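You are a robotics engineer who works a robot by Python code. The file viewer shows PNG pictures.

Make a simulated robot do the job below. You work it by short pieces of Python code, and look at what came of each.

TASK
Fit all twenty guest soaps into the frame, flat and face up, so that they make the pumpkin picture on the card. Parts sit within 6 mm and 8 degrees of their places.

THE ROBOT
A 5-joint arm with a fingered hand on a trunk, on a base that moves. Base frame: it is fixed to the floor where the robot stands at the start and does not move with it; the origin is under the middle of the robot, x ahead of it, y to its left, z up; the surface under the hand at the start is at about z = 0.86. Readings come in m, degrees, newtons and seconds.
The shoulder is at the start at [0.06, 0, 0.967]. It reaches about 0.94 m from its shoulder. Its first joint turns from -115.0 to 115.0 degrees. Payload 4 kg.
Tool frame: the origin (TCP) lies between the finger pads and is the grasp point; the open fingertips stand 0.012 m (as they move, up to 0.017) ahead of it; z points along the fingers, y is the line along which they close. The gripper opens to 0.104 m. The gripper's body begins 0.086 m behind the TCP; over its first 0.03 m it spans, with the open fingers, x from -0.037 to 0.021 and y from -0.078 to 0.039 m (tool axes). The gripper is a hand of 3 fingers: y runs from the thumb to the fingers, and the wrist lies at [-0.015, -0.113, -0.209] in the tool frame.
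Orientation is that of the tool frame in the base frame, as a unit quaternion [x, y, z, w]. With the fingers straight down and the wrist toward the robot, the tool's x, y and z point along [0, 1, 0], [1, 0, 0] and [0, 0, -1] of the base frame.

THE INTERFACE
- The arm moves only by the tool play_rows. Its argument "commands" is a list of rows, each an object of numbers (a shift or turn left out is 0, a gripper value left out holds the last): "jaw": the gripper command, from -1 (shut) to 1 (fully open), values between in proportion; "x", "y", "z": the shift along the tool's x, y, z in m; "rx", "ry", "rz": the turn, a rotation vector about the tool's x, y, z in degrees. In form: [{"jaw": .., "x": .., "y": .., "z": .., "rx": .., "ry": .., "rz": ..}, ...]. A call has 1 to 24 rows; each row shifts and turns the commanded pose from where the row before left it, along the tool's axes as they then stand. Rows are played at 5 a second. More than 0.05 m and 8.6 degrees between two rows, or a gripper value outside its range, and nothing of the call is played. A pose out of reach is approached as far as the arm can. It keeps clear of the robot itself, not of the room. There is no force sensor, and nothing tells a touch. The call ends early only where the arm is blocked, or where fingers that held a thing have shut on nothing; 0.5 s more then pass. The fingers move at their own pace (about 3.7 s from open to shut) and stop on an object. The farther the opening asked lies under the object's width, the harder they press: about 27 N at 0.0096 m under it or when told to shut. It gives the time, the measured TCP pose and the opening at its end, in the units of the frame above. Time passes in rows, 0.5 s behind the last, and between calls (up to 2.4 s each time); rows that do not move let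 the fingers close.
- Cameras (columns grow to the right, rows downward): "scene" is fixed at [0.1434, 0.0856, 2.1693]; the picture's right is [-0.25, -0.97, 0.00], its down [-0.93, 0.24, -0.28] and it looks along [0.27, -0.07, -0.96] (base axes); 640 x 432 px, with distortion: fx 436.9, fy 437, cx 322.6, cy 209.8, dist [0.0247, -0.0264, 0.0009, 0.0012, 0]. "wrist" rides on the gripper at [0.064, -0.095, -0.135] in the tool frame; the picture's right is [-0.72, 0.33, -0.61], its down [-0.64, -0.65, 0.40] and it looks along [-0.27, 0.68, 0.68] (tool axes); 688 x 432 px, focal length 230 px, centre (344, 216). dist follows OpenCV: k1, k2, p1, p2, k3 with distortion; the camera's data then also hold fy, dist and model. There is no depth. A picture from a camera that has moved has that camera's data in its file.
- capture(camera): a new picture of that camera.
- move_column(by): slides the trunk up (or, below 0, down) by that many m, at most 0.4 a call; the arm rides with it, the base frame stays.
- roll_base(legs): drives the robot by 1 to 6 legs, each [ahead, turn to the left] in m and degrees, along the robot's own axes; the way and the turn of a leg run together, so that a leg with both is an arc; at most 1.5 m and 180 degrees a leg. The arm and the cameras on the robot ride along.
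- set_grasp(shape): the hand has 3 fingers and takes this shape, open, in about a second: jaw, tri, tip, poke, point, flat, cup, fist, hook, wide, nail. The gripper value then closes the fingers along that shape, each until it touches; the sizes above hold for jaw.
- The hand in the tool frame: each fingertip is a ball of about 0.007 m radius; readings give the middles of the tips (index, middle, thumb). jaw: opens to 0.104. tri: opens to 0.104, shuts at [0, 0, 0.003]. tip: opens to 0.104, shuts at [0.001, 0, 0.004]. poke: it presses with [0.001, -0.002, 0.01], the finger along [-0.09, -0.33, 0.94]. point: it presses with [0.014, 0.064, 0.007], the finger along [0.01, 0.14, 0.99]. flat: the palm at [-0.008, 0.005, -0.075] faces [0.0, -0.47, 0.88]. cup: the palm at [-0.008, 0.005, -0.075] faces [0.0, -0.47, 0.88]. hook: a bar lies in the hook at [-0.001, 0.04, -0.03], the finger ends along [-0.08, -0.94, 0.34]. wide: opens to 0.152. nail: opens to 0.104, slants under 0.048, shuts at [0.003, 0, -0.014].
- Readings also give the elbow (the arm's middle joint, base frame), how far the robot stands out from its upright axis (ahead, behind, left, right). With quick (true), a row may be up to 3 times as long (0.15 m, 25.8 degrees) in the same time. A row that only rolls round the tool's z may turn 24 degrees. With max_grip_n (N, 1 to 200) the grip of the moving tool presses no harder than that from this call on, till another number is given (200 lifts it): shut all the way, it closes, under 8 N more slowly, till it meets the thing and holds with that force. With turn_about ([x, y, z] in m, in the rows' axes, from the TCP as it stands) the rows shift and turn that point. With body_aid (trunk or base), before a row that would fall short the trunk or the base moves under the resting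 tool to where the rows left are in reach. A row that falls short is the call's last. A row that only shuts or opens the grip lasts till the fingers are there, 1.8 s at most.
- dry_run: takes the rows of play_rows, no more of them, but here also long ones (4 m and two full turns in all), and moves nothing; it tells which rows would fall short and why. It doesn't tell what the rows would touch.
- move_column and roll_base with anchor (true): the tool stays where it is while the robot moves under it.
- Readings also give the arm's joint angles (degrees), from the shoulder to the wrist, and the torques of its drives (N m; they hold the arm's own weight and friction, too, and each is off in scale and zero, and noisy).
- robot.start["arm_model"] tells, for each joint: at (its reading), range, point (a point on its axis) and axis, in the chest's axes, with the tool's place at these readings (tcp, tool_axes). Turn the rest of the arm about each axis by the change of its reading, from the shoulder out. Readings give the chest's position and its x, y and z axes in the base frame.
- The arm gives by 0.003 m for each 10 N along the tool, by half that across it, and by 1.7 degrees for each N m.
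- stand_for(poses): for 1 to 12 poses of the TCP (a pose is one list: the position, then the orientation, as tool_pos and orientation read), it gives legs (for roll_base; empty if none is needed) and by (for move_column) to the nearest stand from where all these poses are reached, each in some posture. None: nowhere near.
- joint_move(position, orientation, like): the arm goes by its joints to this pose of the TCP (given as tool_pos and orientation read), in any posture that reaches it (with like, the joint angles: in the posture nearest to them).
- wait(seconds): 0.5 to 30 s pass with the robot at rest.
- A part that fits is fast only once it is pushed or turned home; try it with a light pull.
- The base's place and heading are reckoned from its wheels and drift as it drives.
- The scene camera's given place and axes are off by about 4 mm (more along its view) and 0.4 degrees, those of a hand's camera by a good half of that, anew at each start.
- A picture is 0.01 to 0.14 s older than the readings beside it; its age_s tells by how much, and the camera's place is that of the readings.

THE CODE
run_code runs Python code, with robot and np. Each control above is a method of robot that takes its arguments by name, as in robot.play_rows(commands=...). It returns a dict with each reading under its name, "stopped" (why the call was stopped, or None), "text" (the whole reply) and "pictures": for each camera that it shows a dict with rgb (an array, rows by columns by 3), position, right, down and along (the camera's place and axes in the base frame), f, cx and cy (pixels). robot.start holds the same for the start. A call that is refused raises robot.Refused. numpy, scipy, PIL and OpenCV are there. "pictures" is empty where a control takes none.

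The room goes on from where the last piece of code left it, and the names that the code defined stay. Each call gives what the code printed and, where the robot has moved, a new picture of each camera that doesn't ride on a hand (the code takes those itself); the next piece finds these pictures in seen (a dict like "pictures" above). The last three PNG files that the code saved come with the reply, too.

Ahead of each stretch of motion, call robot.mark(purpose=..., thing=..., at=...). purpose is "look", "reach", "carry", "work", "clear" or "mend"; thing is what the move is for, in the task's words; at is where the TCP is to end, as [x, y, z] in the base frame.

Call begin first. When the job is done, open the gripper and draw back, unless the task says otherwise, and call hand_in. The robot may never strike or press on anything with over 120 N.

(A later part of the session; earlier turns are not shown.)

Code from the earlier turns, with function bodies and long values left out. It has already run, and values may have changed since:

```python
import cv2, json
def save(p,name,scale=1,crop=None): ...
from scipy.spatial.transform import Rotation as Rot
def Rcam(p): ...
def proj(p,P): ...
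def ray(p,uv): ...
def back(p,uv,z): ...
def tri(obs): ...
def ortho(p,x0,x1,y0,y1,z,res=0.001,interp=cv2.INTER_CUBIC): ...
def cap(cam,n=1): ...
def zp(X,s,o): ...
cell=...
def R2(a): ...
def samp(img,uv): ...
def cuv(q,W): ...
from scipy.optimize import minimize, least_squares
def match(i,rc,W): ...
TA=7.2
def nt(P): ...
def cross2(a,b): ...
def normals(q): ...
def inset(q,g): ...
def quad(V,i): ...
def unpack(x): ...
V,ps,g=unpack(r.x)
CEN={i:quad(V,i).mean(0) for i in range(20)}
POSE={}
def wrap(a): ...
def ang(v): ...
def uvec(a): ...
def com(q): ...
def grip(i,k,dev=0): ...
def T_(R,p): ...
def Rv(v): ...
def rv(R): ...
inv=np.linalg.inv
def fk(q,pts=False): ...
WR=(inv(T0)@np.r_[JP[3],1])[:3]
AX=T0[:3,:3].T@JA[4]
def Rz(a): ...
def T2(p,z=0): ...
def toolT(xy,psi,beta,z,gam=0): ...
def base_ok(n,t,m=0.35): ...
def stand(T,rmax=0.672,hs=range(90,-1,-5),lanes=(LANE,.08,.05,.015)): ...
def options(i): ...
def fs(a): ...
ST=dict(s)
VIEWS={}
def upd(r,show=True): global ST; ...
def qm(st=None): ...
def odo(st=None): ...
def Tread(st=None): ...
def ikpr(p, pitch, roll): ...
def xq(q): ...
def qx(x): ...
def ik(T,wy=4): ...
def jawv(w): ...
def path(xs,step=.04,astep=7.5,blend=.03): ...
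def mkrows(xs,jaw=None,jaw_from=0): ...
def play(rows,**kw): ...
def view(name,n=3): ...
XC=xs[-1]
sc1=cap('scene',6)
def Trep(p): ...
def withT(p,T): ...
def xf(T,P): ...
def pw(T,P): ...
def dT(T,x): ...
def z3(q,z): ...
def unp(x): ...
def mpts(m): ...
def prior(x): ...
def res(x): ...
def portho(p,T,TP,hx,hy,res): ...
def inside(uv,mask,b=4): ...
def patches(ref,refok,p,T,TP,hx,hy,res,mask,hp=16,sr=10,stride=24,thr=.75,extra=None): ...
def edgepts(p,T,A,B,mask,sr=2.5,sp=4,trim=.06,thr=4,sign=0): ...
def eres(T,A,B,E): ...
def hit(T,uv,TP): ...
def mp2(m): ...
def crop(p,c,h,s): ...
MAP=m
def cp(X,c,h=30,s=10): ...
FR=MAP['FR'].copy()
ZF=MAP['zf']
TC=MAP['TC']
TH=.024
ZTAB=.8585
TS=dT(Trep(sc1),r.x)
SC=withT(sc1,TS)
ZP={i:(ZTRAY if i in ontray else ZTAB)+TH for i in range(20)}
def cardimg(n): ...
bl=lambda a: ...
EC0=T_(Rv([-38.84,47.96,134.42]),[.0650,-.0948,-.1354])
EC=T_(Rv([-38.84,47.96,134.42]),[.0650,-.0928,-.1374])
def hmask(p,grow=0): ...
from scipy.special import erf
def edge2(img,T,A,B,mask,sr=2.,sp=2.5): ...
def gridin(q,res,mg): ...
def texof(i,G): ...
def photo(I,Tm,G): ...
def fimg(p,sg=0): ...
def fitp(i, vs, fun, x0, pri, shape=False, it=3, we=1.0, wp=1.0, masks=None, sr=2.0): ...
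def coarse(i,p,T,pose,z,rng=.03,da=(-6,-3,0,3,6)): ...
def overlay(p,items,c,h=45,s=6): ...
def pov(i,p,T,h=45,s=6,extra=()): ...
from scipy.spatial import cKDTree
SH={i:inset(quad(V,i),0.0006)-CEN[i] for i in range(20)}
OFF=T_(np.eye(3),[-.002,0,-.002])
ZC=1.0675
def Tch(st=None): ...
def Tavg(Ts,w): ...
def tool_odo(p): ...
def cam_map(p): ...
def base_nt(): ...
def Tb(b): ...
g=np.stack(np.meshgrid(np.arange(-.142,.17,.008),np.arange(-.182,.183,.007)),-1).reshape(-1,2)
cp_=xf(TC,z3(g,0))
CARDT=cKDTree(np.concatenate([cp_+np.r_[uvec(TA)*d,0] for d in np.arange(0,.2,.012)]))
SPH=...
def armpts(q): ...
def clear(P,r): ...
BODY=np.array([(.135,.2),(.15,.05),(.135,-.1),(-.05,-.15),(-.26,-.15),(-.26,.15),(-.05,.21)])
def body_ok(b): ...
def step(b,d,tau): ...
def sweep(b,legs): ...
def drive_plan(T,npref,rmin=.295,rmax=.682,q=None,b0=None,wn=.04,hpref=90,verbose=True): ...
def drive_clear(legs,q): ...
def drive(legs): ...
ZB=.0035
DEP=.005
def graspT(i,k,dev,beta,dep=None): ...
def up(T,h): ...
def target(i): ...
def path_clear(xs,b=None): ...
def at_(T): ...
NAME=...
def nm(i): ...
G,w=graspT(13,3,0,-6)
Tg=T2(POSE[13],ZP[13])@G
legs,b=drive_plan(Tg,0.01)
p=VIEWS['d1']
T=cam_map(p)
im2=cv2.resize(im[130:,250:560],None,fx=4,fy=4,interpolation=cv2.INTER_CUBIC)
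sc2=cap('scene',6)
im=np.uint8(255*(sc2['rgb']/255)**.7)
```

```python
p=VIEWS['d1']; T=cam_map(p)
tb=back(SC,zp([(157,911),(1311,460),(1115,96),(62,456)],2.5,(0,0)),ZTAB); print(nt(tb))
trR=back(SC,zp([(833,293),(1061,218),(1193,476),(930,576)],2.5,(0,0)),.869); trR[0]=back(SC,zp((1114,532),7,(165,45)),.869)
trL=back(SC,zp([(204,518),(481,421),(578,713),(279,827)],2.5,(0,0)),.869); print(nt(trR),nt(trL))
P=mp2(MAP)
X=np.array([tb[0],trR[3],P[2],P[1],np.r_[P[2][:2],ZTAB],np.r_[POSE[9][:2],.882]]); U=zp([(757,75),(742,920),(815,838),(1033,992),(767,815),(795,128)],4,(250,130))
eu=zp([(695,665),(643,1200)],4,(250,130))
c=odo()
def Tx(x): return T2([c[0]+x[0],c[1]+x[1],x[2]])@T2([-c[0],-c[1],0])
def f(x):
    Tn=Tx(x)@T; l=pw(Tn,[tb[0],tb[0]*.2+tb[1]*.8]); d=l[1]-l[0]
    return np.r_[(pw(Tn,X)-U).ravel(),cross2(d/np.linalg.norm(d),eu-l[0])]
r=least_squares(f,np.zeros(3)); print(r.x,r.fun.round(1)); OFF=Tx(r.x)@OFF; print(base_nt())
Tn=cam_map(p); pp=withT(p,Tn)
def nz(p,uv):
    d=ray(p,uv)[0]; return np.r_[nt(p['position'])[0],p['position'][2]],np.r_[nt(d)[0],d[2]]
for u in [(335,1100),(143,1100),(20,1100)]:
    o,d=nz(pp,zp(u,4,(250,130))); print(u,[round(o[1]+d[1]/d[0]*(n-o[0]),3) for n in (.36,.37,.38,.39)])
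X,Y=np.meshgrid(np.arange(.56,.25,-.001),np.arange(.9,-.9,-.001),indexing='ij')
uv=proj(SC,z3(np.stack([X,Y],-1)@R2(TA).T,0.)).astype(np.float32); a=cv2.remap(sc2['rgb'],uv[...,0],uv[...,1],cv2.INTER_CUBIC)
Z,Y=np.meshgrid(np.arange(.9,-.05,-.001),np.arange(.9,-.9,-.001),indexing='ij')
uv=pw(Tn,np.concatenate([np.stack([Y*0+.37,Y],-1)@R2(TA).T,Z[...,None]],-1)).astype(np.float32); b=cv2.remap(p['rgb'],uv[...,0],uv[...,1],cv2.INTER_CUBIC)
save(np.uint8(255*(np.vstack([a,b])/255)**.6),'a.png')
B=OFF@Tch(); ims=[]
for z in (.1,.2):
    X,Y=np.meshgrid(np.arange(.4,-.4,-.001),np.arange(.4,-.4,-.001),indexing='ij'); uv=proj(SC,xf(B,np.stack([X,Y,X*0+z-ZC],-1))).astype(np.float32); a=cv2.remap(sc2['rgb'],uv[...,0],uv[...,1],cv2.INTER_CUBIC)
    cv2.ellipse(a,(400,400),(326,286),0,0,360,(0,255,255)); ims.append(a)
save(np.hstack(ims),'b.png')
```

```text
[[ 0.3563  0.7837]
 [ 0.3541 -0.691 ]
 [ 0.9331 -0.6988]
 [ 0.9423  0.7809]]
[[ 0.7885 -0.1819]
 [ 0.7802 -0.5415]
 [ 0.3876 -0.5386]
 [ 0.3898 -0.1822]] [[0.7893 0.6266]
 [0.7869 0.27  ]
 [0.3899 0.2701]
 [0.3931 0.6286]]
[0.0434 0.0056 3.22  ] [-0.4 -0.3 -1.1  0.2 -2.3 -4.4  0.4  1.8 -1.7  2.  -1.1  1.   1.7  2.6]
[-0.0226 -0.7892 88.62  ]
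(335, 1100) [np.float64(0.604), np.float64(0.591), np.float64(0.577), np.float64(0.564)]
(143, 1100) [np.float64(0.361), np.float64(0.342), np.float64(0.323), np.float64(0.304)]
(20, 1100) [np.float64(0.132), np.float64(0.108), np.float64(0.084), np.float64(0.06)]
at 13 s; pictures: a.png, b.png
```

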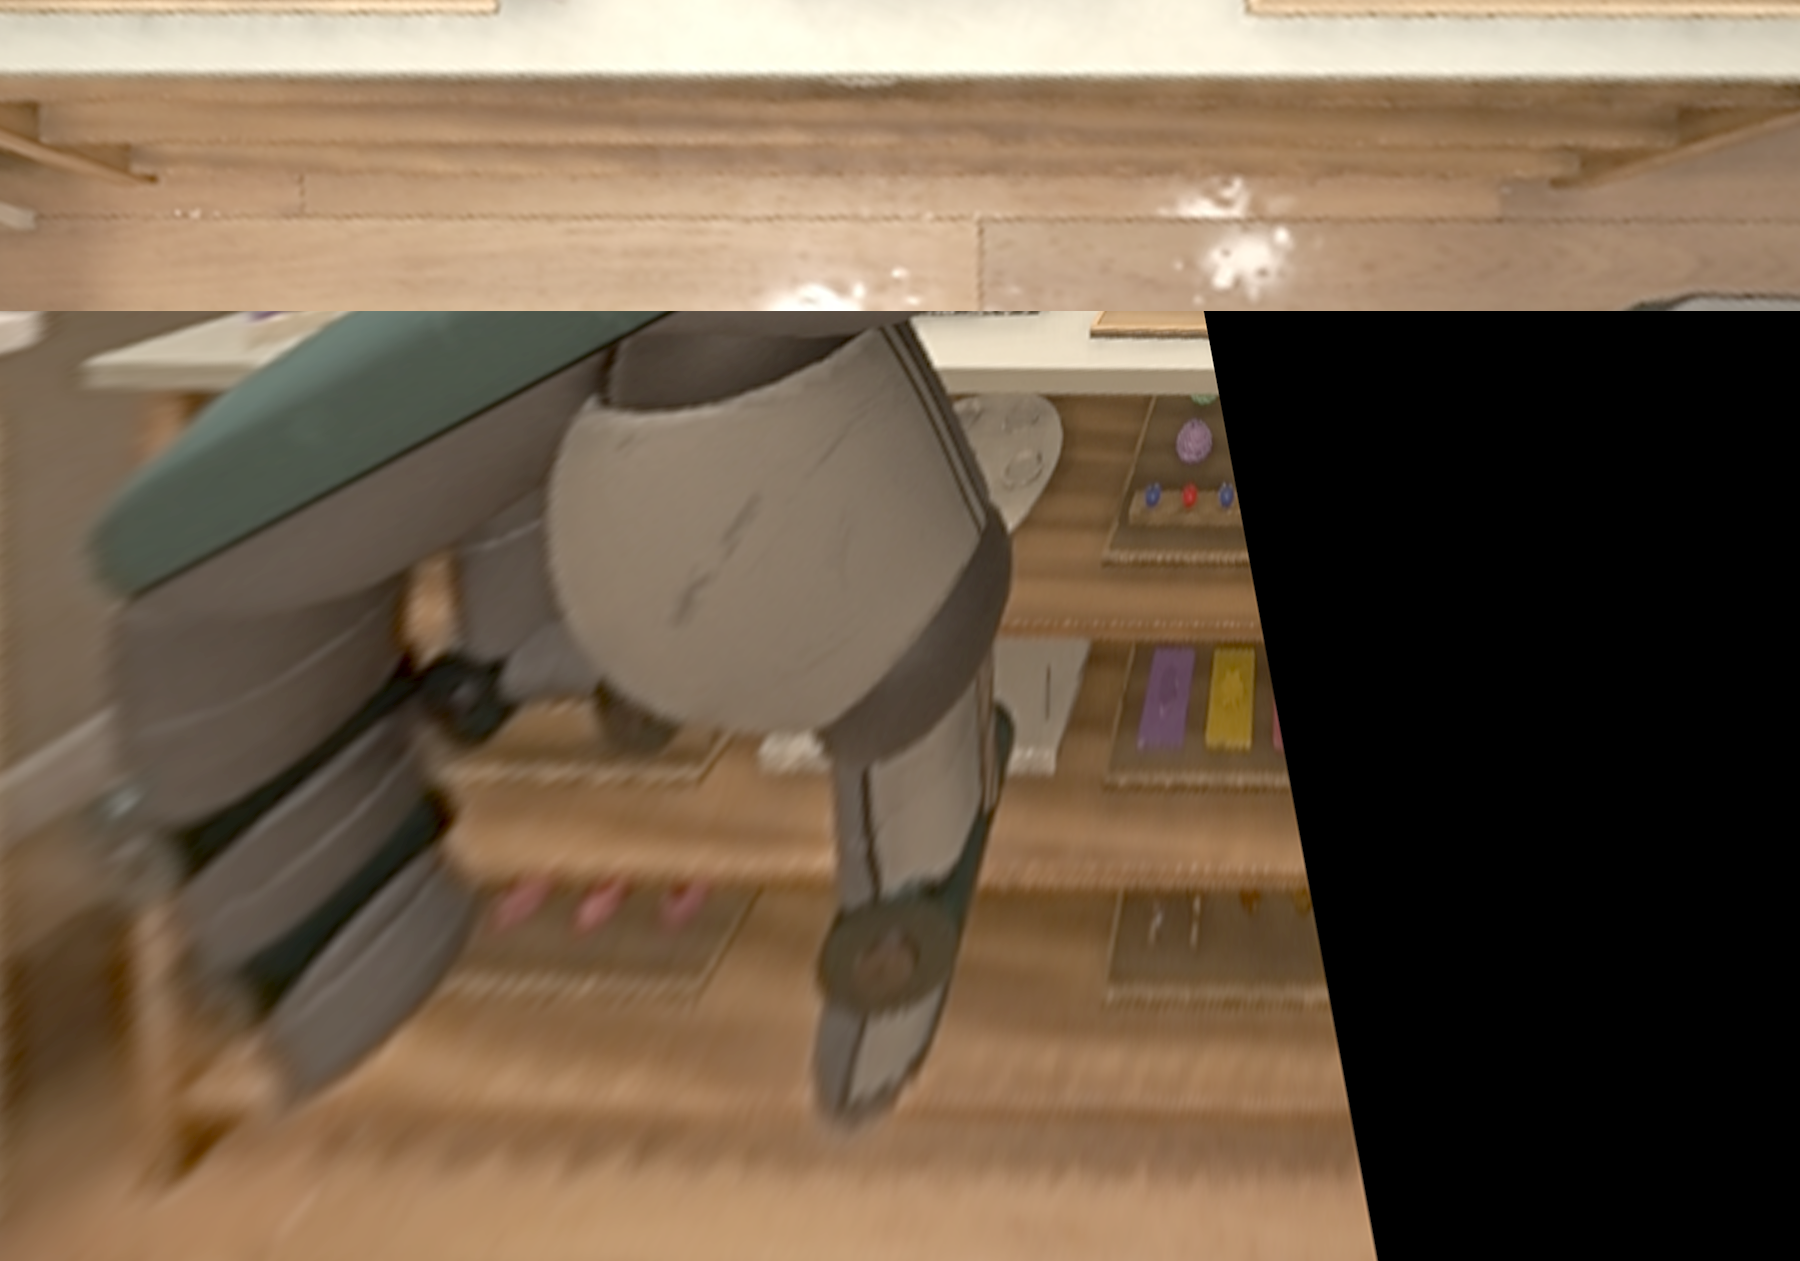

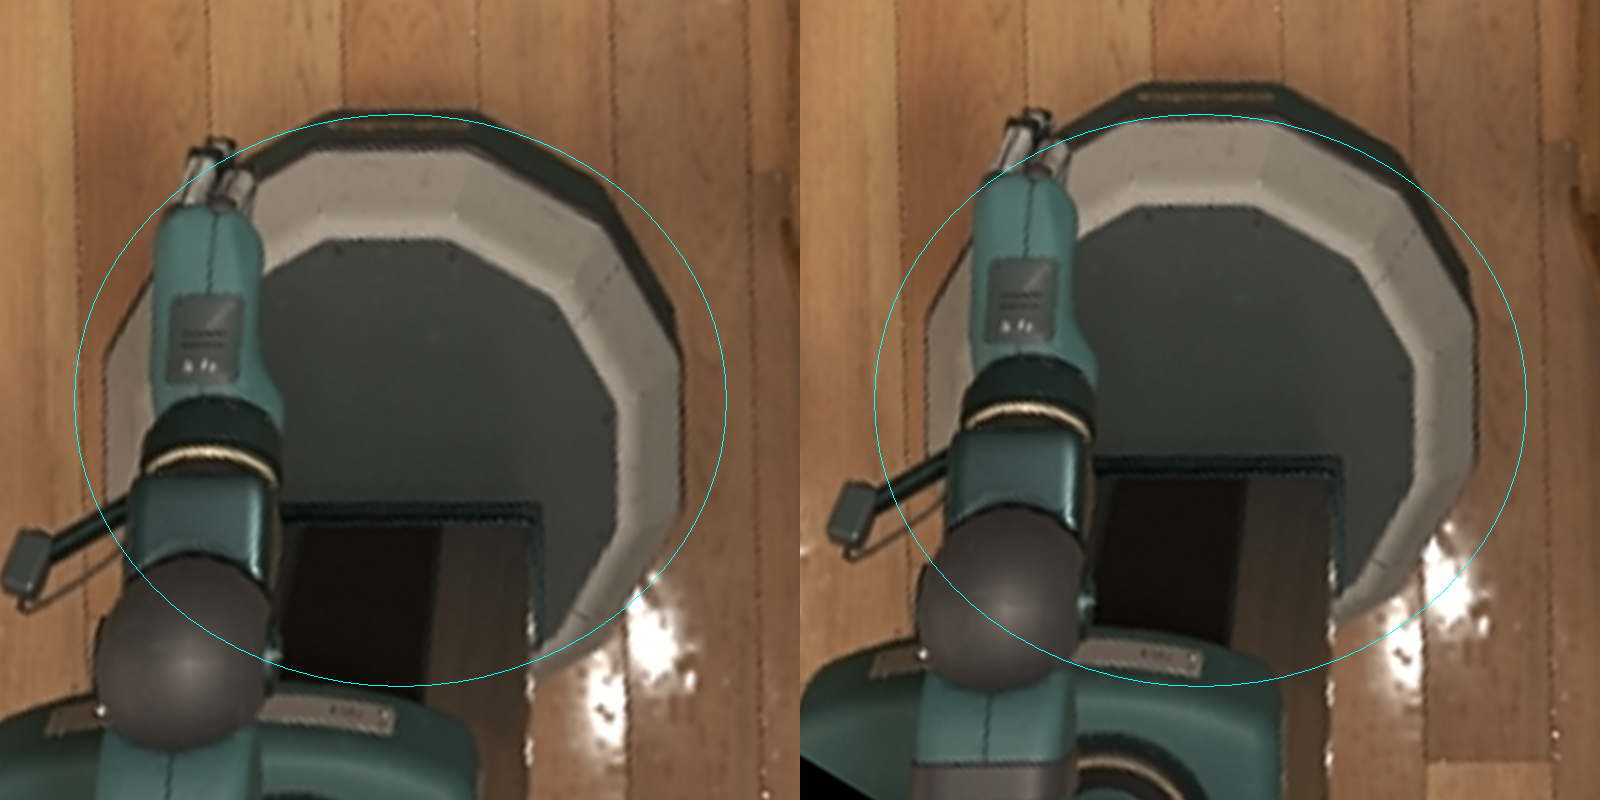

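```python
LANE=.035
def base_ok(n,t,m=0): return t<=0.48 and np.hypot(.377-n,max(-.68-t,0))>=.328
def stand(T,rmax=0.675,hs=range(90,-61,-5)):
    w=nt(T[:3,:3]@WR+T[:3,3]); a=wrap(ang(T[:3,:3]@AX)-TA); flip=abs(a)>90
    if flip: a=wrap(a+180)
    if abs(a)>75: return None
    for h in hs:
        if abs(a-h)>107: continue
        r=(w[0]-LANE-.06*uvec(h)[0])/uvec(a)[0]
        if not .28<r<rmax: continue
        b=w-r*uvec(a)-.06*uvec(h)
        if base_ok(*b): return dict(c=(h<90)*1.0+(90-h)/45,n=b[0],t=b[1],h=h,a=a,r=r,flip=flip)
for d in (180,0):
    FR=MAP['FR']+[0,0,d]; OPT={i:options(i) for i in range(20)}
    print(d,sum(OPT[i][0][0] for i in OPT if OPT[i]),[i for i in OPT if not OPT[i]])
for i in sorted(range(20),key=lambda i:(-cell[i][1],-cell[i][0])):
    for o in OPT[i][:2]: print(i,cell[i],'c%.1f k%d dev%d b%d w%.3f wedge%.0f'%o[:6],'|',fs(o[6]),'|',fs(o[7]))
```

```text
180 99.34777377603714 [1]
0 102.04453264504689 []
13 (3, 4) c1.9 k3 dev0 b-4 w0.041 wedge6 | n0.04 t-0.81 h90 a29 r0.66 - | n0.04 t0.04 h90 a-6 r0.31 -
13 (3, 4) c15.0 k0 dev5 b34 w0.044 wedge14 | n0.04 t-0.24 h85 a-19 r0.52 - | n0.04 t0.48 h40 a-54 r0.42 -
12 (2, 4) c4.9 k1 dev0 b8 w0.042 wedge14 | n0.04 t0.05 h75 a-29 r0.67 - | n0.04 t-0.16 h90 a19 r0.56 F
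12 (2, 4) c14.0 k0 dev-5 b-32 w0.035 wedge13 | n0.04 t-0.24 h90 a-4 r0.57 - | n0.04 t-0.37 h20 a44 r0.67 F
15 (1, 4) c2.2 k3 dev0 b0 w0.042 wedge9 | n0.04 t-0.32 h70 a-35 r0.52 - | n0.04 t-0.08 h90 a-3 r0.31 -
15 (1, 4) c4.3 k2 dev-5 b-20 w0.052 wedge7 | n0.04 t-0.93 h90 a25 r0.48 - | n0.04 t-0.75 h90 a58 r0.66 -
7 (0, 4) c5.3 k3 dev-5 b-18 w0.040 wedge4 | n0.04 t-0.45 h90 a59 r0.62 - | n0.04 t0.06 h80 a-23 r0.33 -
7 (0, 4) c8.2 k0 dev5 b24 w0.041 wedge8 | n0.03 t-0.02 h90 a23 r0.29 - | n0.03 t0.46 h45 a-59 r0.54 -
18 (3, 3) c1.1 k3 dev0 b0 w0.048 wedge8 | n0.04 t-0.41 h90 a11 r0.45 - | n0.04 t-0.01 h90 a0 r0.36 -
18 (3, 3) c4.0 k1 dev0 b-8 w0.048 wedge8 | n0.04 t-0.28 h90 a1 r0.67 F | n0.04 t0.09 h90 a-10 r0.59 F
14 (2, 3) c5.7 k1 dev0 b-8 w0.043 wedge24 | n0.04 t-0.47 h90 a-15 r0.54 - | n0.04 t0.03 h90 a-7 r0.59 F
0 (1, 3) c2.7 k3 dev0 b14 w0.038 wedge8 | n0.04 t0.30 h90 a-8 r0.67 - | n0.03 t-0.24 h90 a15 r0.36 -
0 (1, 3) c14.5 k2 dev-5 b-34 w0.048 wedge15 | n0.04 t-0.10 h5 a28 r0.67 - | n0.03 t-0.64 h90 a51 r0.57 -
6 (0, 3) c2.3 k3 dev-5 b-12 w0.044 wedge4 | n0.04 t-0.33 h90 a60 r0.67 - | n0.04 t-0.03 h90 a-13 r0.36 -
6 (0, 3) c6.5 k0 dev5 b20 w0.042 wedge9 | n0.03 t0.19 h90 a18 r0.29 - | n0.03 t0.44 h50 a-55 r0.56 -
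19 (3, 2) c8.4 k1 dev0 b12 w0.041 wedge13 | n0.03 t0.40 h35 a-61 r0.67 - | n0.04 t-0.21 h75 a26 r0.67 F
19 (3, 2) c12.6 k2 dev-5 b-26 w0.036 wedge1 | n0.04 t-0.05 h75 a-31 r0.65 F | n0.03 t-0.62 h25 a56 r0.67 -
5 (2, 2) c4.6 k1 dev0 b-12 w0.050 wedge9 | n0.03 t0.05 h90 a46 r0.66 - | n0.04 t0.15 h85 a-20 r0.66 F
5 (2, 2) c13.6 k3 dev-5 b-28 w0.050 wedge9 | n0.04 t0.43 h10 a24 r0.67 F | n0.03 t0.42 h65 a-41 r0.52 -
2 (1, 2) c0.9 k3 dev0 b0 w0.053 wedge2 | n0.04 t0.33 h90 a-4 r0.53 - | n0.04 t-0.10 h90 a0 r0.40 -
2 (1, 2) c8.1 k2 dev-5 b-26 w0.043 wedge2 | n0.04 t-0.22 h45 a43 r0.67 - | n0.04 t-0.62 h90 a47 r0.61 -
1 (0, 2) c9.6 k2 dev-5 b-22 w0.041 wedge11 | n0.04 t0.44 h90 a3 r0.59 - | n0.03 t-0.75 h35 a55 r0.67 -
8 (3, 1) c11.7 k1 dev-5 b-20 w0.041 wedge11 | n0.04 t-0.15 h10 a65 r0.67 - | n0.04 t0.18 h55 a-18 r0.67 F
11 (2, 1) c9.2 k1 dev0 b-14 w0.040 wedge4 | n0.04 t-0.53 h10 a19 r0.67 - | n0.04 t0.12 h60 a-16 r0.67 F
10 (1, 1) c8.4 k3 dev5 b-20 w0.041 wedge1 | n0.04 t-0.46 h5 a-1 r0.67 - | n0.04 t0.13 h85 a-21 r0.47 -
10 (1, 1) c15.2 k0 dev5 b36 w0.042 wedge6 | n0.04 t-0.24 h25 a-20 r0.67 - | n0.03 t0.32 h65 a-40 r0.50 -
9 (0, 1) c4.4 k3 dev5 b-8 w0.041 wedge6 | n0.03 t0.23 h90 a47 r0.64 F | n0.03 t0.03 h90 a-16 r0.47 -
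9 (0, 1) c4.8 k1 dev-5 b8 w0.041 wedge6 | n0.03 t-0.01 h90 a58 r0.59 - | n0.03 t-0.05 h80 a-5 r0.67 F
16 (3, 0) c2.6 k3 dev0 b6 w0.042 wedge5 | n0.03 t-0.03 h45 a-61 r0.64 - | n0.03 t-0.14 h90 a12 r0.50 -
16 (3, 0) c11.6 k2 dev-5 b-32 w0.044 wedge7 | n0.03 t-0.49 h80 a-25 r0.32 - | n0.04 t-0.58 h45 a48 r0.67 -
4 (2, 0) c5.3 k1 dev0 b-8 w0.039 wedge2 | n0.03 t-0.23 h90 a45 r0.62 - | n0.04 t0.07 h35 a-8 r0.67 F
4 (2, 0) c8.1 k3 dev-5 b-14 w0.039 wedge2 | n0.04 t0.02 h35 a33 r0.67 F | n0.04 t0.18 h85 a-20 r0.52 -
17 (1, 0) c3.6 k3 dev0 b8 w0.039 wedge3 | n0.04 t-0.52 h90 a-12 r0.56 F | n0.04 t-0.22 h90 a11 r0.50 -
17 (1, 0) c5.9 k1 dev0 b8 w0.039 wedge3 | n0.03 t-0.56 h90 a-12 r0.31 - | n0.04 t-0.12 h20 a11 r0.67 F
3 (0, 0) c7.2 k3 dev-5 b-22 w0.044 wedge9 | n0.03 t-0.18 h90 a45 r0.66 - | n0.04 t0.29 h70 a-34 r0.58 -
3 (0, 0) c9.2 k0 dev5 b26 w0.045 wedge11 | n0.03 t-0.01 h90 a32 r0.54 - | n0.04 t0.46 h55 a-48 r0.66 -
at 13 s; pictures: none, as the robot has not moved
```

```python
KT=1.035; DR=[]
def roll(legs):
    global OFF
    A=Tch(); B=OFF@A; r=upd(robot.roll_base(legs=legs)); D=inv(A)@Tch(); th=ang(D[:3,0])
    OFF=B@T2([D[0,3],D[1,3]*KT,th*KT])@inv(Tch()); DR.append((legs,np.r_[D[:2,3],th]))
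    print('rolled',np.round(legs,3).tolist(),'odo',DR[-1][1],'base',base_nt(),'t',r['t'])
    if r.get('stopped'): print(r['text']); raise RuntimeError('stopped')
def drive_to(T,npref=.028,**kw):
    kw.setdefault('wn',.015)
    legs,b=drive_plan(T,npref,**kw)
    if not legs: return
    c=drive_clear(legs,qm()); assert c.min()>.015,c
    if len(legs)>1 and legs[0][0]==0:
        roll(legs[:1]); legs,b=drive_plan(T,npref,**kw); c=drive_clear(legs,qm()); assert c.min()>.012,c
        assert legs[0][0]!=0
    roll(legs)
def pick_pose(i,k,dev,beta,Tp,B=None,dep=None):
    B=OFF@Tch() if B is None else B
    f=lambda b:ik(inv(B)@Tp@graspT(i,k,dev,b[0],dep)[0])[1]
    b=least_squares(f,[beta+100.],diff_step=1e-3,args=()).x[0] if False else least_squares(lambda b:f(b-100),[beta+100.],diff_step=1e-3).x[0]-100
    G,w=graspT(i,k,dev,b,dep); return ik(inv(B)@Tp@G)[0],b,w
def go(way,jaw=None,jaw_from=0,minclear=.012,play_kw={},**kw):
    global XC
    xs=path([XC]+list(way),**kw); c=path_clear(xs); assert c[:3].min()>minclear,c
    r=play(mkrows(xs,jaw,jaw_from),**play_kw); XC=xs[-1]; e=xq(qm())-XC
    print('go %d rows clear'%(len(xs)-1),c.round(3),'err',(e*[1e3,1e3,1e3,1,1]).round(1),'w',r['gripper_width']); return r
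Z1=np.array([0,0,1,0,0.])
i,k,dev,beta=13,3,0,-9
G,w=graspT(i,k,dev,beta); Tg=T2(POSE[i],ZP[i])@G
robot.mark(purpose='reach',thing=nm(i),at=at_(Tg))
drive_to(Tg,npref=-.02)
x,b,w=pick_pose(i,k,dev,beta,T2(POSE[i],ZP[i])); print(b,qx(x+.05*Z1))
go([x+.05*Z1],jaw=w+.017)
p=view('h13'); T=cam_map(p); c,ps=coarse(i,p,T,POSE[i],ZP[i]); print(c,ps-POSE[i])
save(p,'a.png',1.5); save(pov(i,p,inv(T2(ps,ZP[i]))@T),'b.png')
```

```text
legs [[0.056, 0.0]] end [-0.021 -0.733 88.62 ] a 22.2 r 0.669
rolled [[0.056, 0.0]] odo [ 0.0594 -0.0035  0.1   ] base [-0.0176 -0.7299 88.7235] t 14.5
-9.084984934187133 [ 66.5898  60.0366  45.2896  36.7363 -14.8778]
go 20 rows clear [0.193 0.183 0.99  0.924] err [ 0.9 -2.6  3.   0.2 -0.3] w 0.0574
10.330341153375123 [ 0.004  0.004 -3.   ]
at 19 s; pictures: scene, a.png, b.png
```

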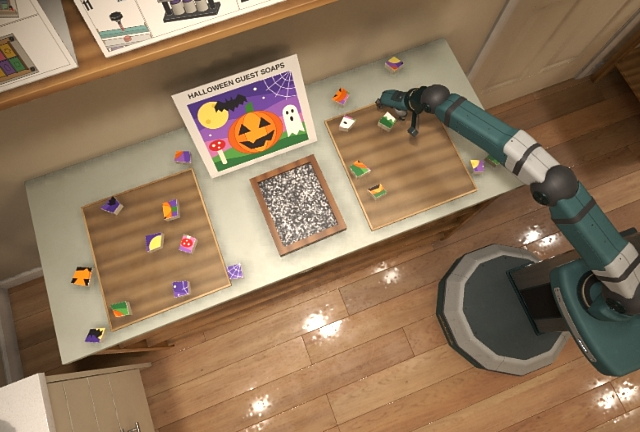

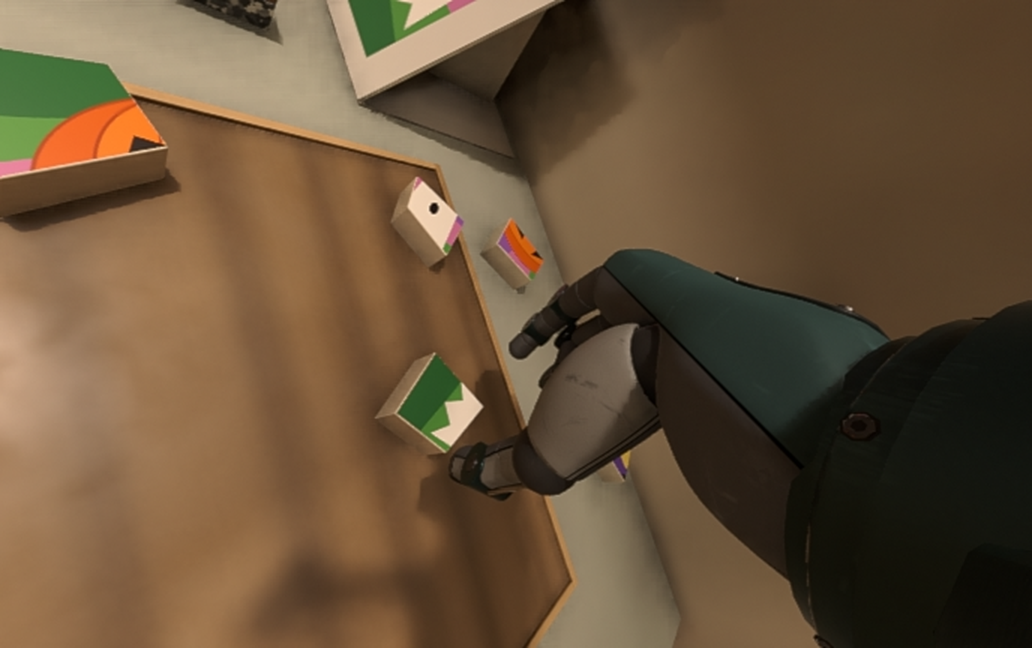

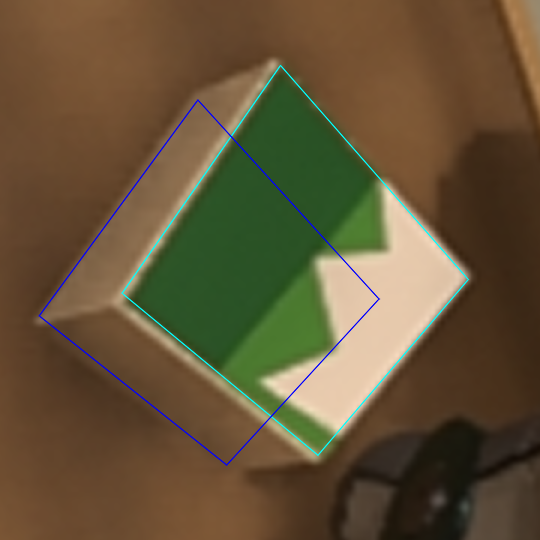

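```python
print(ST['text'])
print(Tread()[:3,3],(Tch()@fk(qm()))[:3,3],(Trep(p)@inv(EC0))[:3,3])
T=cam_map(p); ims=[]
for j in (13,12,11):
    c,ps=coarse(j,p,T,POSE[j],ZP[j])
    fun=lambda x:[inv(T2(ps+x[:3]*[.001,.001,1],ZP[j]+x[3]/1000))@T]
    for shp in (False,True):
        x,q,info=fitp(j,[p],fun,np.zeros(4),lambda x:x/[10,10,10,5],shape=shp); print(j,ps-POSE[j],x,info,((q-SH[j])*1000).ravel().round(1))
    ims.append(overlay(p,[(fun(x)[0],z3(q,0),(0,255,255)),(fun(x)[0],z3(q,-TH),(0,0,255))],pw(fun(x)[0],[0,0,-.01]),38,8))
save(np.hstack(ims),'a.png'); save(p,'b.png',10,(0,25,130,150))
```

```text
t: 19.0
tool_pos: [0.7346, -0.3268, 0.9398]
orientation: [0.436, 0.896, -0.036, 0.07]
gripper_width: 0.0574
shape: tip
fingertips: [[0.0002, 0.0356, 0.0041], [-0.0089, -0.0041, -0.0478], [-0.0001, -0.0365, 0.0026]]
joint angles: [66.6, 61.0, 0.0, 42.9, 0.0, 38.4, -15.2]
joint torques: [1.04, -24.85, -1.56, -8.33, -0.29, -0.42, -0.12]
elbow: [0.3149, -0.5371, 1.1999]
joints allow a turn about the tool's z of: [0.0, 0.0]
trunk travel left (down, up): [-0.58, 0.41]
robot x, y, heading: [0.0359, -0.7319, 92.8]
stands out: [0.426, 0.286, 0.326, 0.761]
chest position: [0.0363, -0.7335, 1.0662]
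chest axes: [[-0.0462, 0.9989, -0.0001], [-0.9989, -0.0462, 0.0001], [0.0001, 0.0001, 1.0]]
[ 0.7346 -0.3268  0.9398] [ 0.7324 -0.3219  0.941 ] [ 0.7355 -0.3247  0.9407]
13 [ 0.004  0.004 -3.   ] [-0.191  -0.1693  1.459   0.1025] photo [4.6] edges 13:0.41 16:-0.46 18:-0.74 18:0.41 sd [0.31 0.04 0.19 0.42] [0. 0. 0. 0. 0. 0. 0. 0.]
13 [ 0.004  0.004 -3.   ] [-0.8985 -0.1156  1.8493  0.8595] photo [4.1] edges 13:-0.00 16:-0.00 18:-0.01 18:0.02 sd [0.37 0.05 0.2  0.51] [0.7 0.3 0.5 0.5 0.7 0.7 1.1 0.4]
12 [0.002 0.005 0.   ] [-2.9076 -1.9081 -0.5324  2.9064] photo [5.8] edges 16:0.17 9:0.24 16:0.14 8:0.03 sd [0.32 0.28 0.18 0.36] [0. 0. 0. 0. 0. 0. 0. 0.]
12 [0.002 0.005 0.   ] [-1.7561 -0.9215 -0.2666  1.6421] photo [5.8] edges 18:-0.02 10:0.00 16:-0.00 9:0.01 sd [0.39 0.34 0.2  0.43] [ 0.   1.1  0.6  0.  -0.7 -0.9 -0.4 -0.1]
11 [0.003 0.003 0.   ] [ 9.4234  4.182   0.2727 -6.4156] photo [9.1] edges 7:-0.27 14:0.09 6:0.00 13:1.64 sd [1.08 0.5  0.25 0.77] [0. 0. 0. 0. 0. 0. 0. 0.]
11 [0.003 0.003 0.   ] [13.4123  6.1172  0.1535 -9.206 ] photo [11.0] edges 7:0.10 14:-0.00 5:-0.02 12:0.16 sd [1.23 0.57 0.21 0.88] [ 0.6  2.9  0.4 -0.5  0.2 -0.5 -0.8  4.7]
at 19 s; pictures: a.png, b.png
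```

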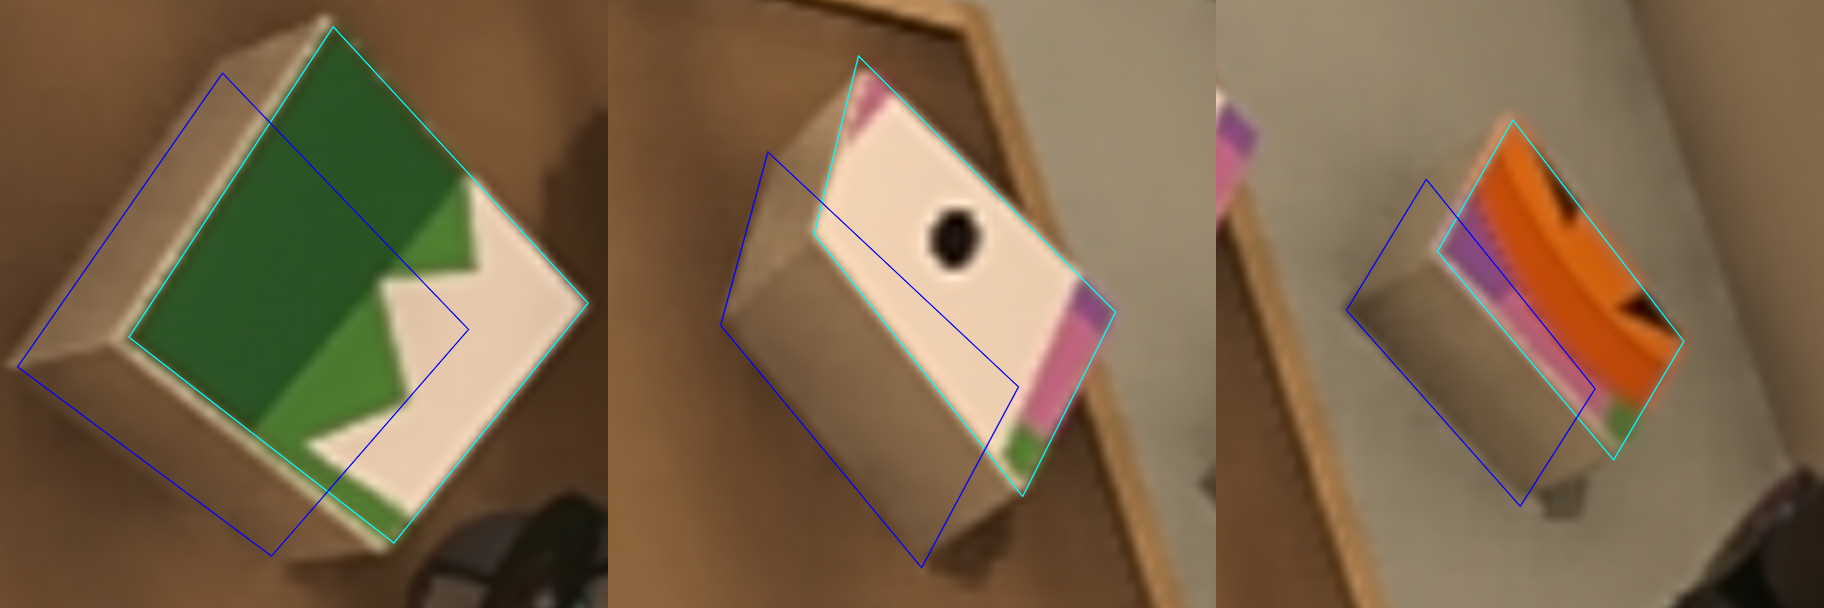

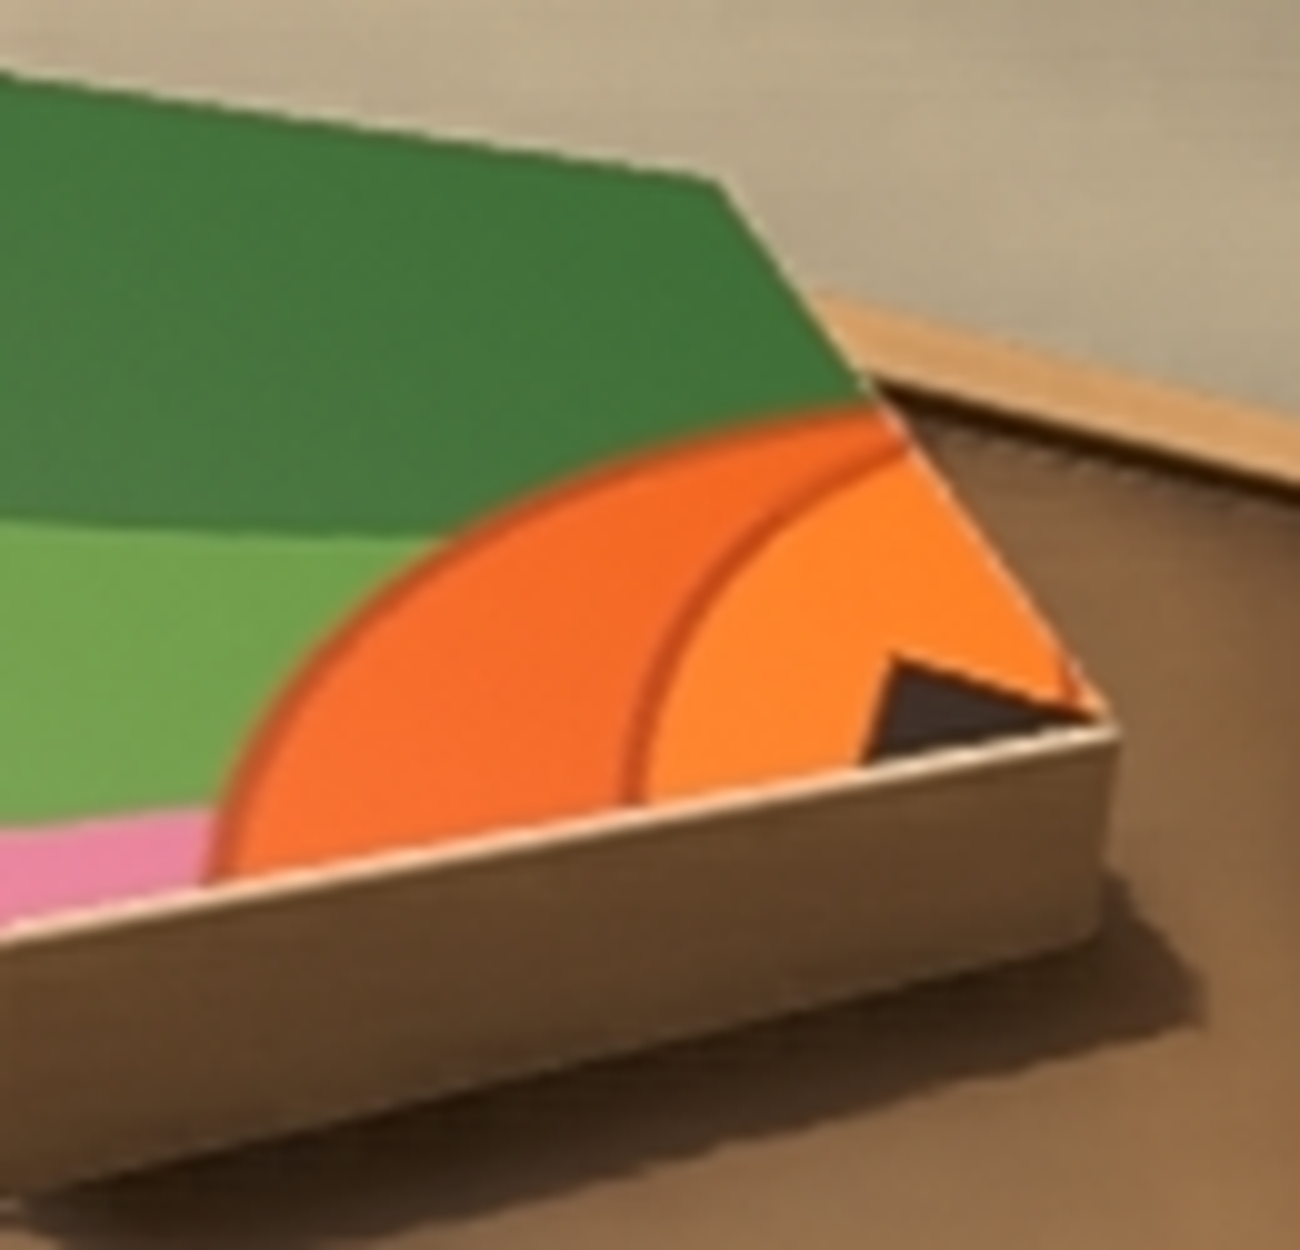

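```python
def Tch_new(st):
    h=ang(np.array(st['chest axes'][0])); a=Tread(st)[:2,3]-R2(h)@fk(qm(st))[:2,3]
    return T2(np.r_[(np.array(st['chest position'][:2])+odo(st)[:2]+3*a)/5,h],ZC)
B=OFF@Tch(); TCH=Tch_new(ST)
def Tch(st=None): return TCH
OFF=B@inv(TCH)
def tool_chest(p=None):
    st=ST if p is None else p['st']; Ci=inv(T2([0,0,ang(np.array(st['chest axes'][0]))],ZC)); F=fk(qm(st))
    T=Tavg([Ci@Tread(st),F]+([Ci@Trep(p)@inv(EC0)] if p is not None else []),[1,1]+([.7] if p is not None else []))
    T[:2,3]=F[:2,3]; T[:3,:3]=Tavg([T,F],[1,1])[:3,:3]; return T
def cam_map(p): return OFF@TCH@tool_chest(p)@EC
def roll(legs):
    global OFF,TCH
    A=TCH; B=OFF@A; r=upd(robot.roll_base(legs=legs)); TCH=Tch_new(ST); D=inv(A)@TCH; th=ang(D[:3,0])
    OFF=B@T2([D[0,3],D[1,3]*KT,th*KT])@inv(TCH); DR.append((legs,np.r_[D[:2,3],th]))
    print('rolled',np.round(legs,3).tolist(),'odo',DR[-1][1],'base',base_nt(),'t',r['t']); sync()
    if r.get('stopped'): print(r['text']); raise RuntimeError('stopped')
def sync(p=None):
    global XC
    XC=ik(tool_chest(p),1)[0]
RIM=.00045; RAISE=.0004; CREAM=np.array([1,.87,.72])
def edge2(img,T,A,B,mask,sr=2.,sp=2.5):
    n=int(np.clip(np.linalg.norm(np.diff(pw(T,[A,B]),axis=0))/sp,5,30)); t=np.linspace(.1,.9,n)[:,None]; P=A+(B-A)*t
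    out=np.cross(B-A,[0,0,1.]); out*=np.sign(out@A)/np.linalg.norm(out)
    uv=pw(T,P); e=pw(T,P+(B-A)*1e-3)-uv; e/=np.linalg.norm(e,axis=1)[:,None]; nn=np.c_[-e[:,1],e[:,0]]; nn*=np.sign(((pw(T,P+out*1e-3)-uv)*nn).sum(1))[:,None]
    wr=max(np.mean(((pw(T,P+out*RIM-[0,0,RAISE])-uv)*nn).sum(1)),0.)
    ok=inside(uv+nn*3,mask,2)&inside(uv-nn*3,mask,2); uv,e,nn,t=uv[ok],e[ok],nn[ok],t[ok]
    if not len(uv): return np.zeros((0,5))
    hw=11; ss=np.arange(-sr-hw*.25,sr+hw*.25+.01,.25); pr=0
    for a in (-1.6,-.8,0,.8,1.6):
        g=(uv[:,None]+nn[:,None]*(ss[None,:,None]+wr/2)+a*e[:,None]).astype(np.float32); pr=pr+cv2.remap(img,g[...,0],g[...,1],cv2.INTER_CUBIC)/5
    u=np.arange(-hw,hw+1)*.25; fi=.5-.5*erf((u+wr/2)/.75); fo=.5+.5*erf((u-wr/2)/.75); fr=1-fi-fo
    D=np.zeros((3,len(u),7))
    for c in range(3): D[c,:,c]=fi; D[c,:,3+c]=fo; D[c,:,6]=fr*CREAM[c]
    D=np.r_[D.reshape(-1,7),[[0]*6+[.6]]]; Pm=np.eye(len(D))-D@np.linalg.pinv(D)
    Wn=np.lib.stride_tricks.sliding_window_view(pr,2*hw+1,axis=1); tot=((Wn-Wn.mean(3,keepdims=True))**2).sum((2,3))
    Y=np.concatenate([Wn.reshape(Wn.shape[:2]+(-1,)),np.full(Wn.shape[:2]+(1,),.6*205)],2); sc=(((Y@Pm)**2).sum(2)+600)/(tot+1); s2=ss[hw:-hw]; o=[]
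    for k in range(len(uv)):
        gg=sc[k]; pk=[j for j in range(1,len(gg)-1) if gg[j]<=gg[j-1] and gg[j]<gg[j+1] and gg[j]<.3]
        if not pk: continue
        j=min(pk,key=lambda j:gg[j]+.06*(s2[j]/sr)**2); d=s2[j]+.125*(gg[j-1]-gg[j+1])/(gg[j-1]-2*gg[j]+gg[j+1]); o.append(np.r_[t[k],uv[k]+nn[k]*d,nn[k]])
    return np.array(o).reshape(-1,5)
SH={j:inset(quad(V,j),0.0008)-CEN[j] for j in range(20)}
def body(i): return inset(SH[i],-RIM)
def grip(i,k,dev=0):
    q=body(i); n=normals(q); d=uvec(ang(n[k]-n[(k+2)%4])+dev); c=com(q)
    t1=(q[k]-c)@n[k]/(d@n[k]); k2=(k+2)%4; t2=(q[k2]-c)@n[k2]/(d@n[k2])
    return c+d*(t1+t2)/2,ang(d),t1-t2,np.degrees(np.arccos(-n[k]@n[k2]))
p=VIEWS['h13']; T=cam_map(p); i=13
for j in (12,11,13):
    c,ps=coarse(j,p,T,POSE[j],ZP[j])
    fun=lambda x:[inv(T2(ps+x[:3]*[.001,.001,1],ZP[j]+x[3]/1000))@T]
    x,q,info=fitp(j,[p],fun,np.zeros(4),lambda x:x/[10,10,10,.7],shape=True); print(j,ps-POSE[j],x,info,((q-SH[j])*1000).ravel().round(1))
SH[13]=q; Tp=T2(ps+x[:3]*[.001,.001,1],ZP[13]+x[3]/1000); print((SH[13]+CEN[13])*1000)
sync(p); xg,b,w=pick_pose(13,3,0,-9,Tp,dep=.0055); print(b,w,xg-XC)
go([xg+.025*Z1,xg],step=.025,blend=.01)
p2=view('g13'); T2_=cam_map(p2)
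fun=lambda x:[inv(dT(Tp,np.r_[x[:3],0,0,x[3]]))@T2_]
x,q,info=fitp(13,[p2],fun,np.zeros(4),lambda x:x/10); print(x,info)
print('soap in tool',(EC@inv(fun(x)[0])@graspT(13,3,0,b,.0055)[0])[:3,3])
save(pov(13,p2,fun(x)[0],60,6),'a.png')
```

```text
12 [0.    0.008 0.   ] [-1.4045 -1.2767 -0.1926  1.2717] photo [5.7] edges 17:0.01 10:-0.01 16:-0.00 8:-0.01 sd [0.36 0.31 0.21 0.4 ] [ 0.2  0.3  1.2 -0.3 -0.1 -0.4 -0.1  0. ]
11 [0.001 0.005 0.   ] [ 3.1041  1.8651  0.3204 -1.872 ] photo [9.0] edges 7:-0.02 13:0.01 6:0.02 13:-0.02 sd [0.75 0.36 0.23 0.54] [-0.1  2.  -0.1 -0.1  1.1  0.3 -1.1  0.6]
13 [0.002 0.006 0.   ] [-0.27    0.2659 -1.0681  0.507 ] photo [4.3] edges 12:-0.00 16:-0.00 19:0.00 18:0.01 sd [0.3  0.04 0.2  0.41] [ 0.7  0.3  0.3 -0.5 -0.  -0.2  0.4  1.1]
[[ -38.7666  -70.7151]
 [ -48.8838 -109.6924]
 [ -87.2314 -109.3675]
 [ -86.8406  -65.2689]]
-7.528551629280955 0.04271609755208135 [ 0.0038 -0.0009 -0.0525  0.0781  2.7939]
go 4 rows clear [0.181 0.178 1.165 0.874] err [ 1.5  0.1  2.4 -0.3 -0. ] w 0.0574
[23.1225 -8.5731 -6.2835  2.4304] photo [2.3] edges - - - - sd [4.15 0.8  4.06 2.69]
soap in tool [-0.0214  0.0116  0.0104]
at 20 s; pictures: scene, a.png
```

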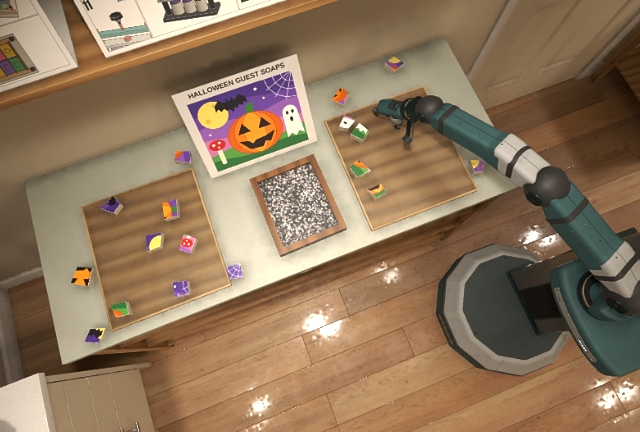

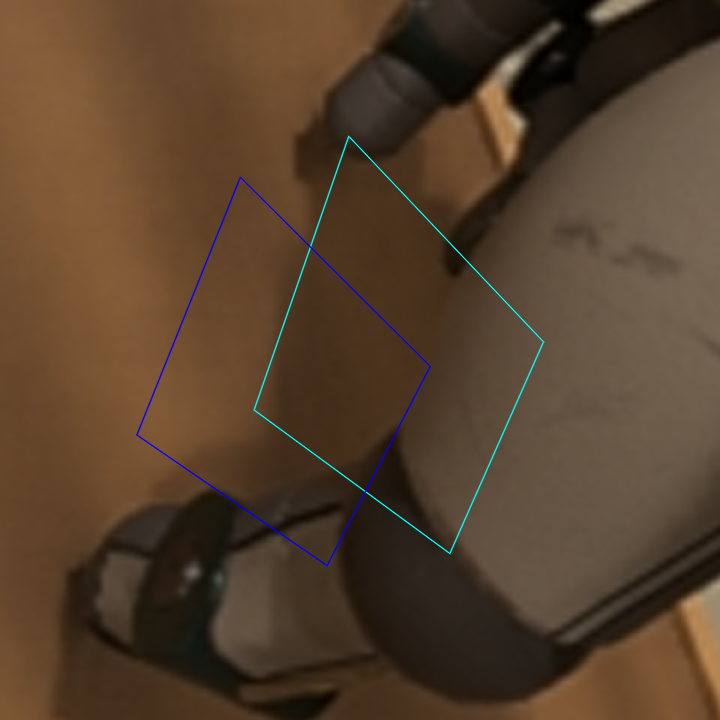

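```python
print(ST['text'])
p2=VIEWS['g13']; T=cam_map(p2)
print('predicted soap in tool',inv(T@inv(EC))@Tp, xf(inv(T@inv(EC))@Tp,z3(body(13),0)))
im=cv2.resize(p2['rgb'],None,fx=2,fy=2,interpolation=cv2.INTER_CUBIC)
for j,Tj in ((13,Tp),(12,T2(POSE[12]+[-.0014,.0067,0],ZP[12]+.001))):
    cv2.polylines(im,[np.int32((pw(inv(Tj)@T,z3(SH[j],0))+.5)*2)],True,(0,255,255),1)
save(im,'a.png')
sc3=cap('scene',6)
save(np.hstack([ortho(withT(a,TS),.62,.92,-.4,-.08,.888,.0005) for a in (sc1,sc3)]),'b.png')
```

```text
t: 20.2
tool_pos: [0.7339, -0.3208, 0.8888]
orientation: [0.452, 0.889, -0.028, 0.059]
gripper_width: 0.0574
shape: tip
fingertips: [[0.0002, 0.0356, 0.0041], [-0.0089, -0.0041, -0.0478], [-0.0001, -0.0365, 0.0026]]
joint angles: [66.4, 64.6, 0.0, 44.4, 0.0, 33.1, -12.4]
joint torques: [0.43, -25.24, -1.55, -8.27, -0.3, -0.47, -0.09]
elbow: [0.3207, -0.5323, 1.1782]
joints allow a turn about the tool's z of: [0.0, 0.0]
trunk travel left (down, up): [-0.58, 0.41]
robot x, y, heading: [0.0359, -0.7319, 92.7]
stands out: [0.429, 0.286, 0.326, 0.762]
chest position: [0.0363, -0.7335, 1.0662]
chest axes: [[-0.0462, 0.9989, 0.0], [-0.9989, -0.0462, 0.0001], [0.0001, 0.0001, 1.0]]
predicted soap in tool [[-0.9896  0.0589 -0.1316 -0.0019]
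 [ 0.0588  0.9983  0.0042 -0.0015]
 [ 0.1316 -0.0036 -0.9913 -0.0007]
 [ 0.      0.      0.      1.    ]] [[-0.0281  0.0188  0.0029]
 [-0.0202 -0.0216  0.0017]
 [ 0.0186 -0.0236 -0.0035]
 [ 0.0208  0.0214 -0.0036]]
at 20 s; pictures: a.png, b.png
```

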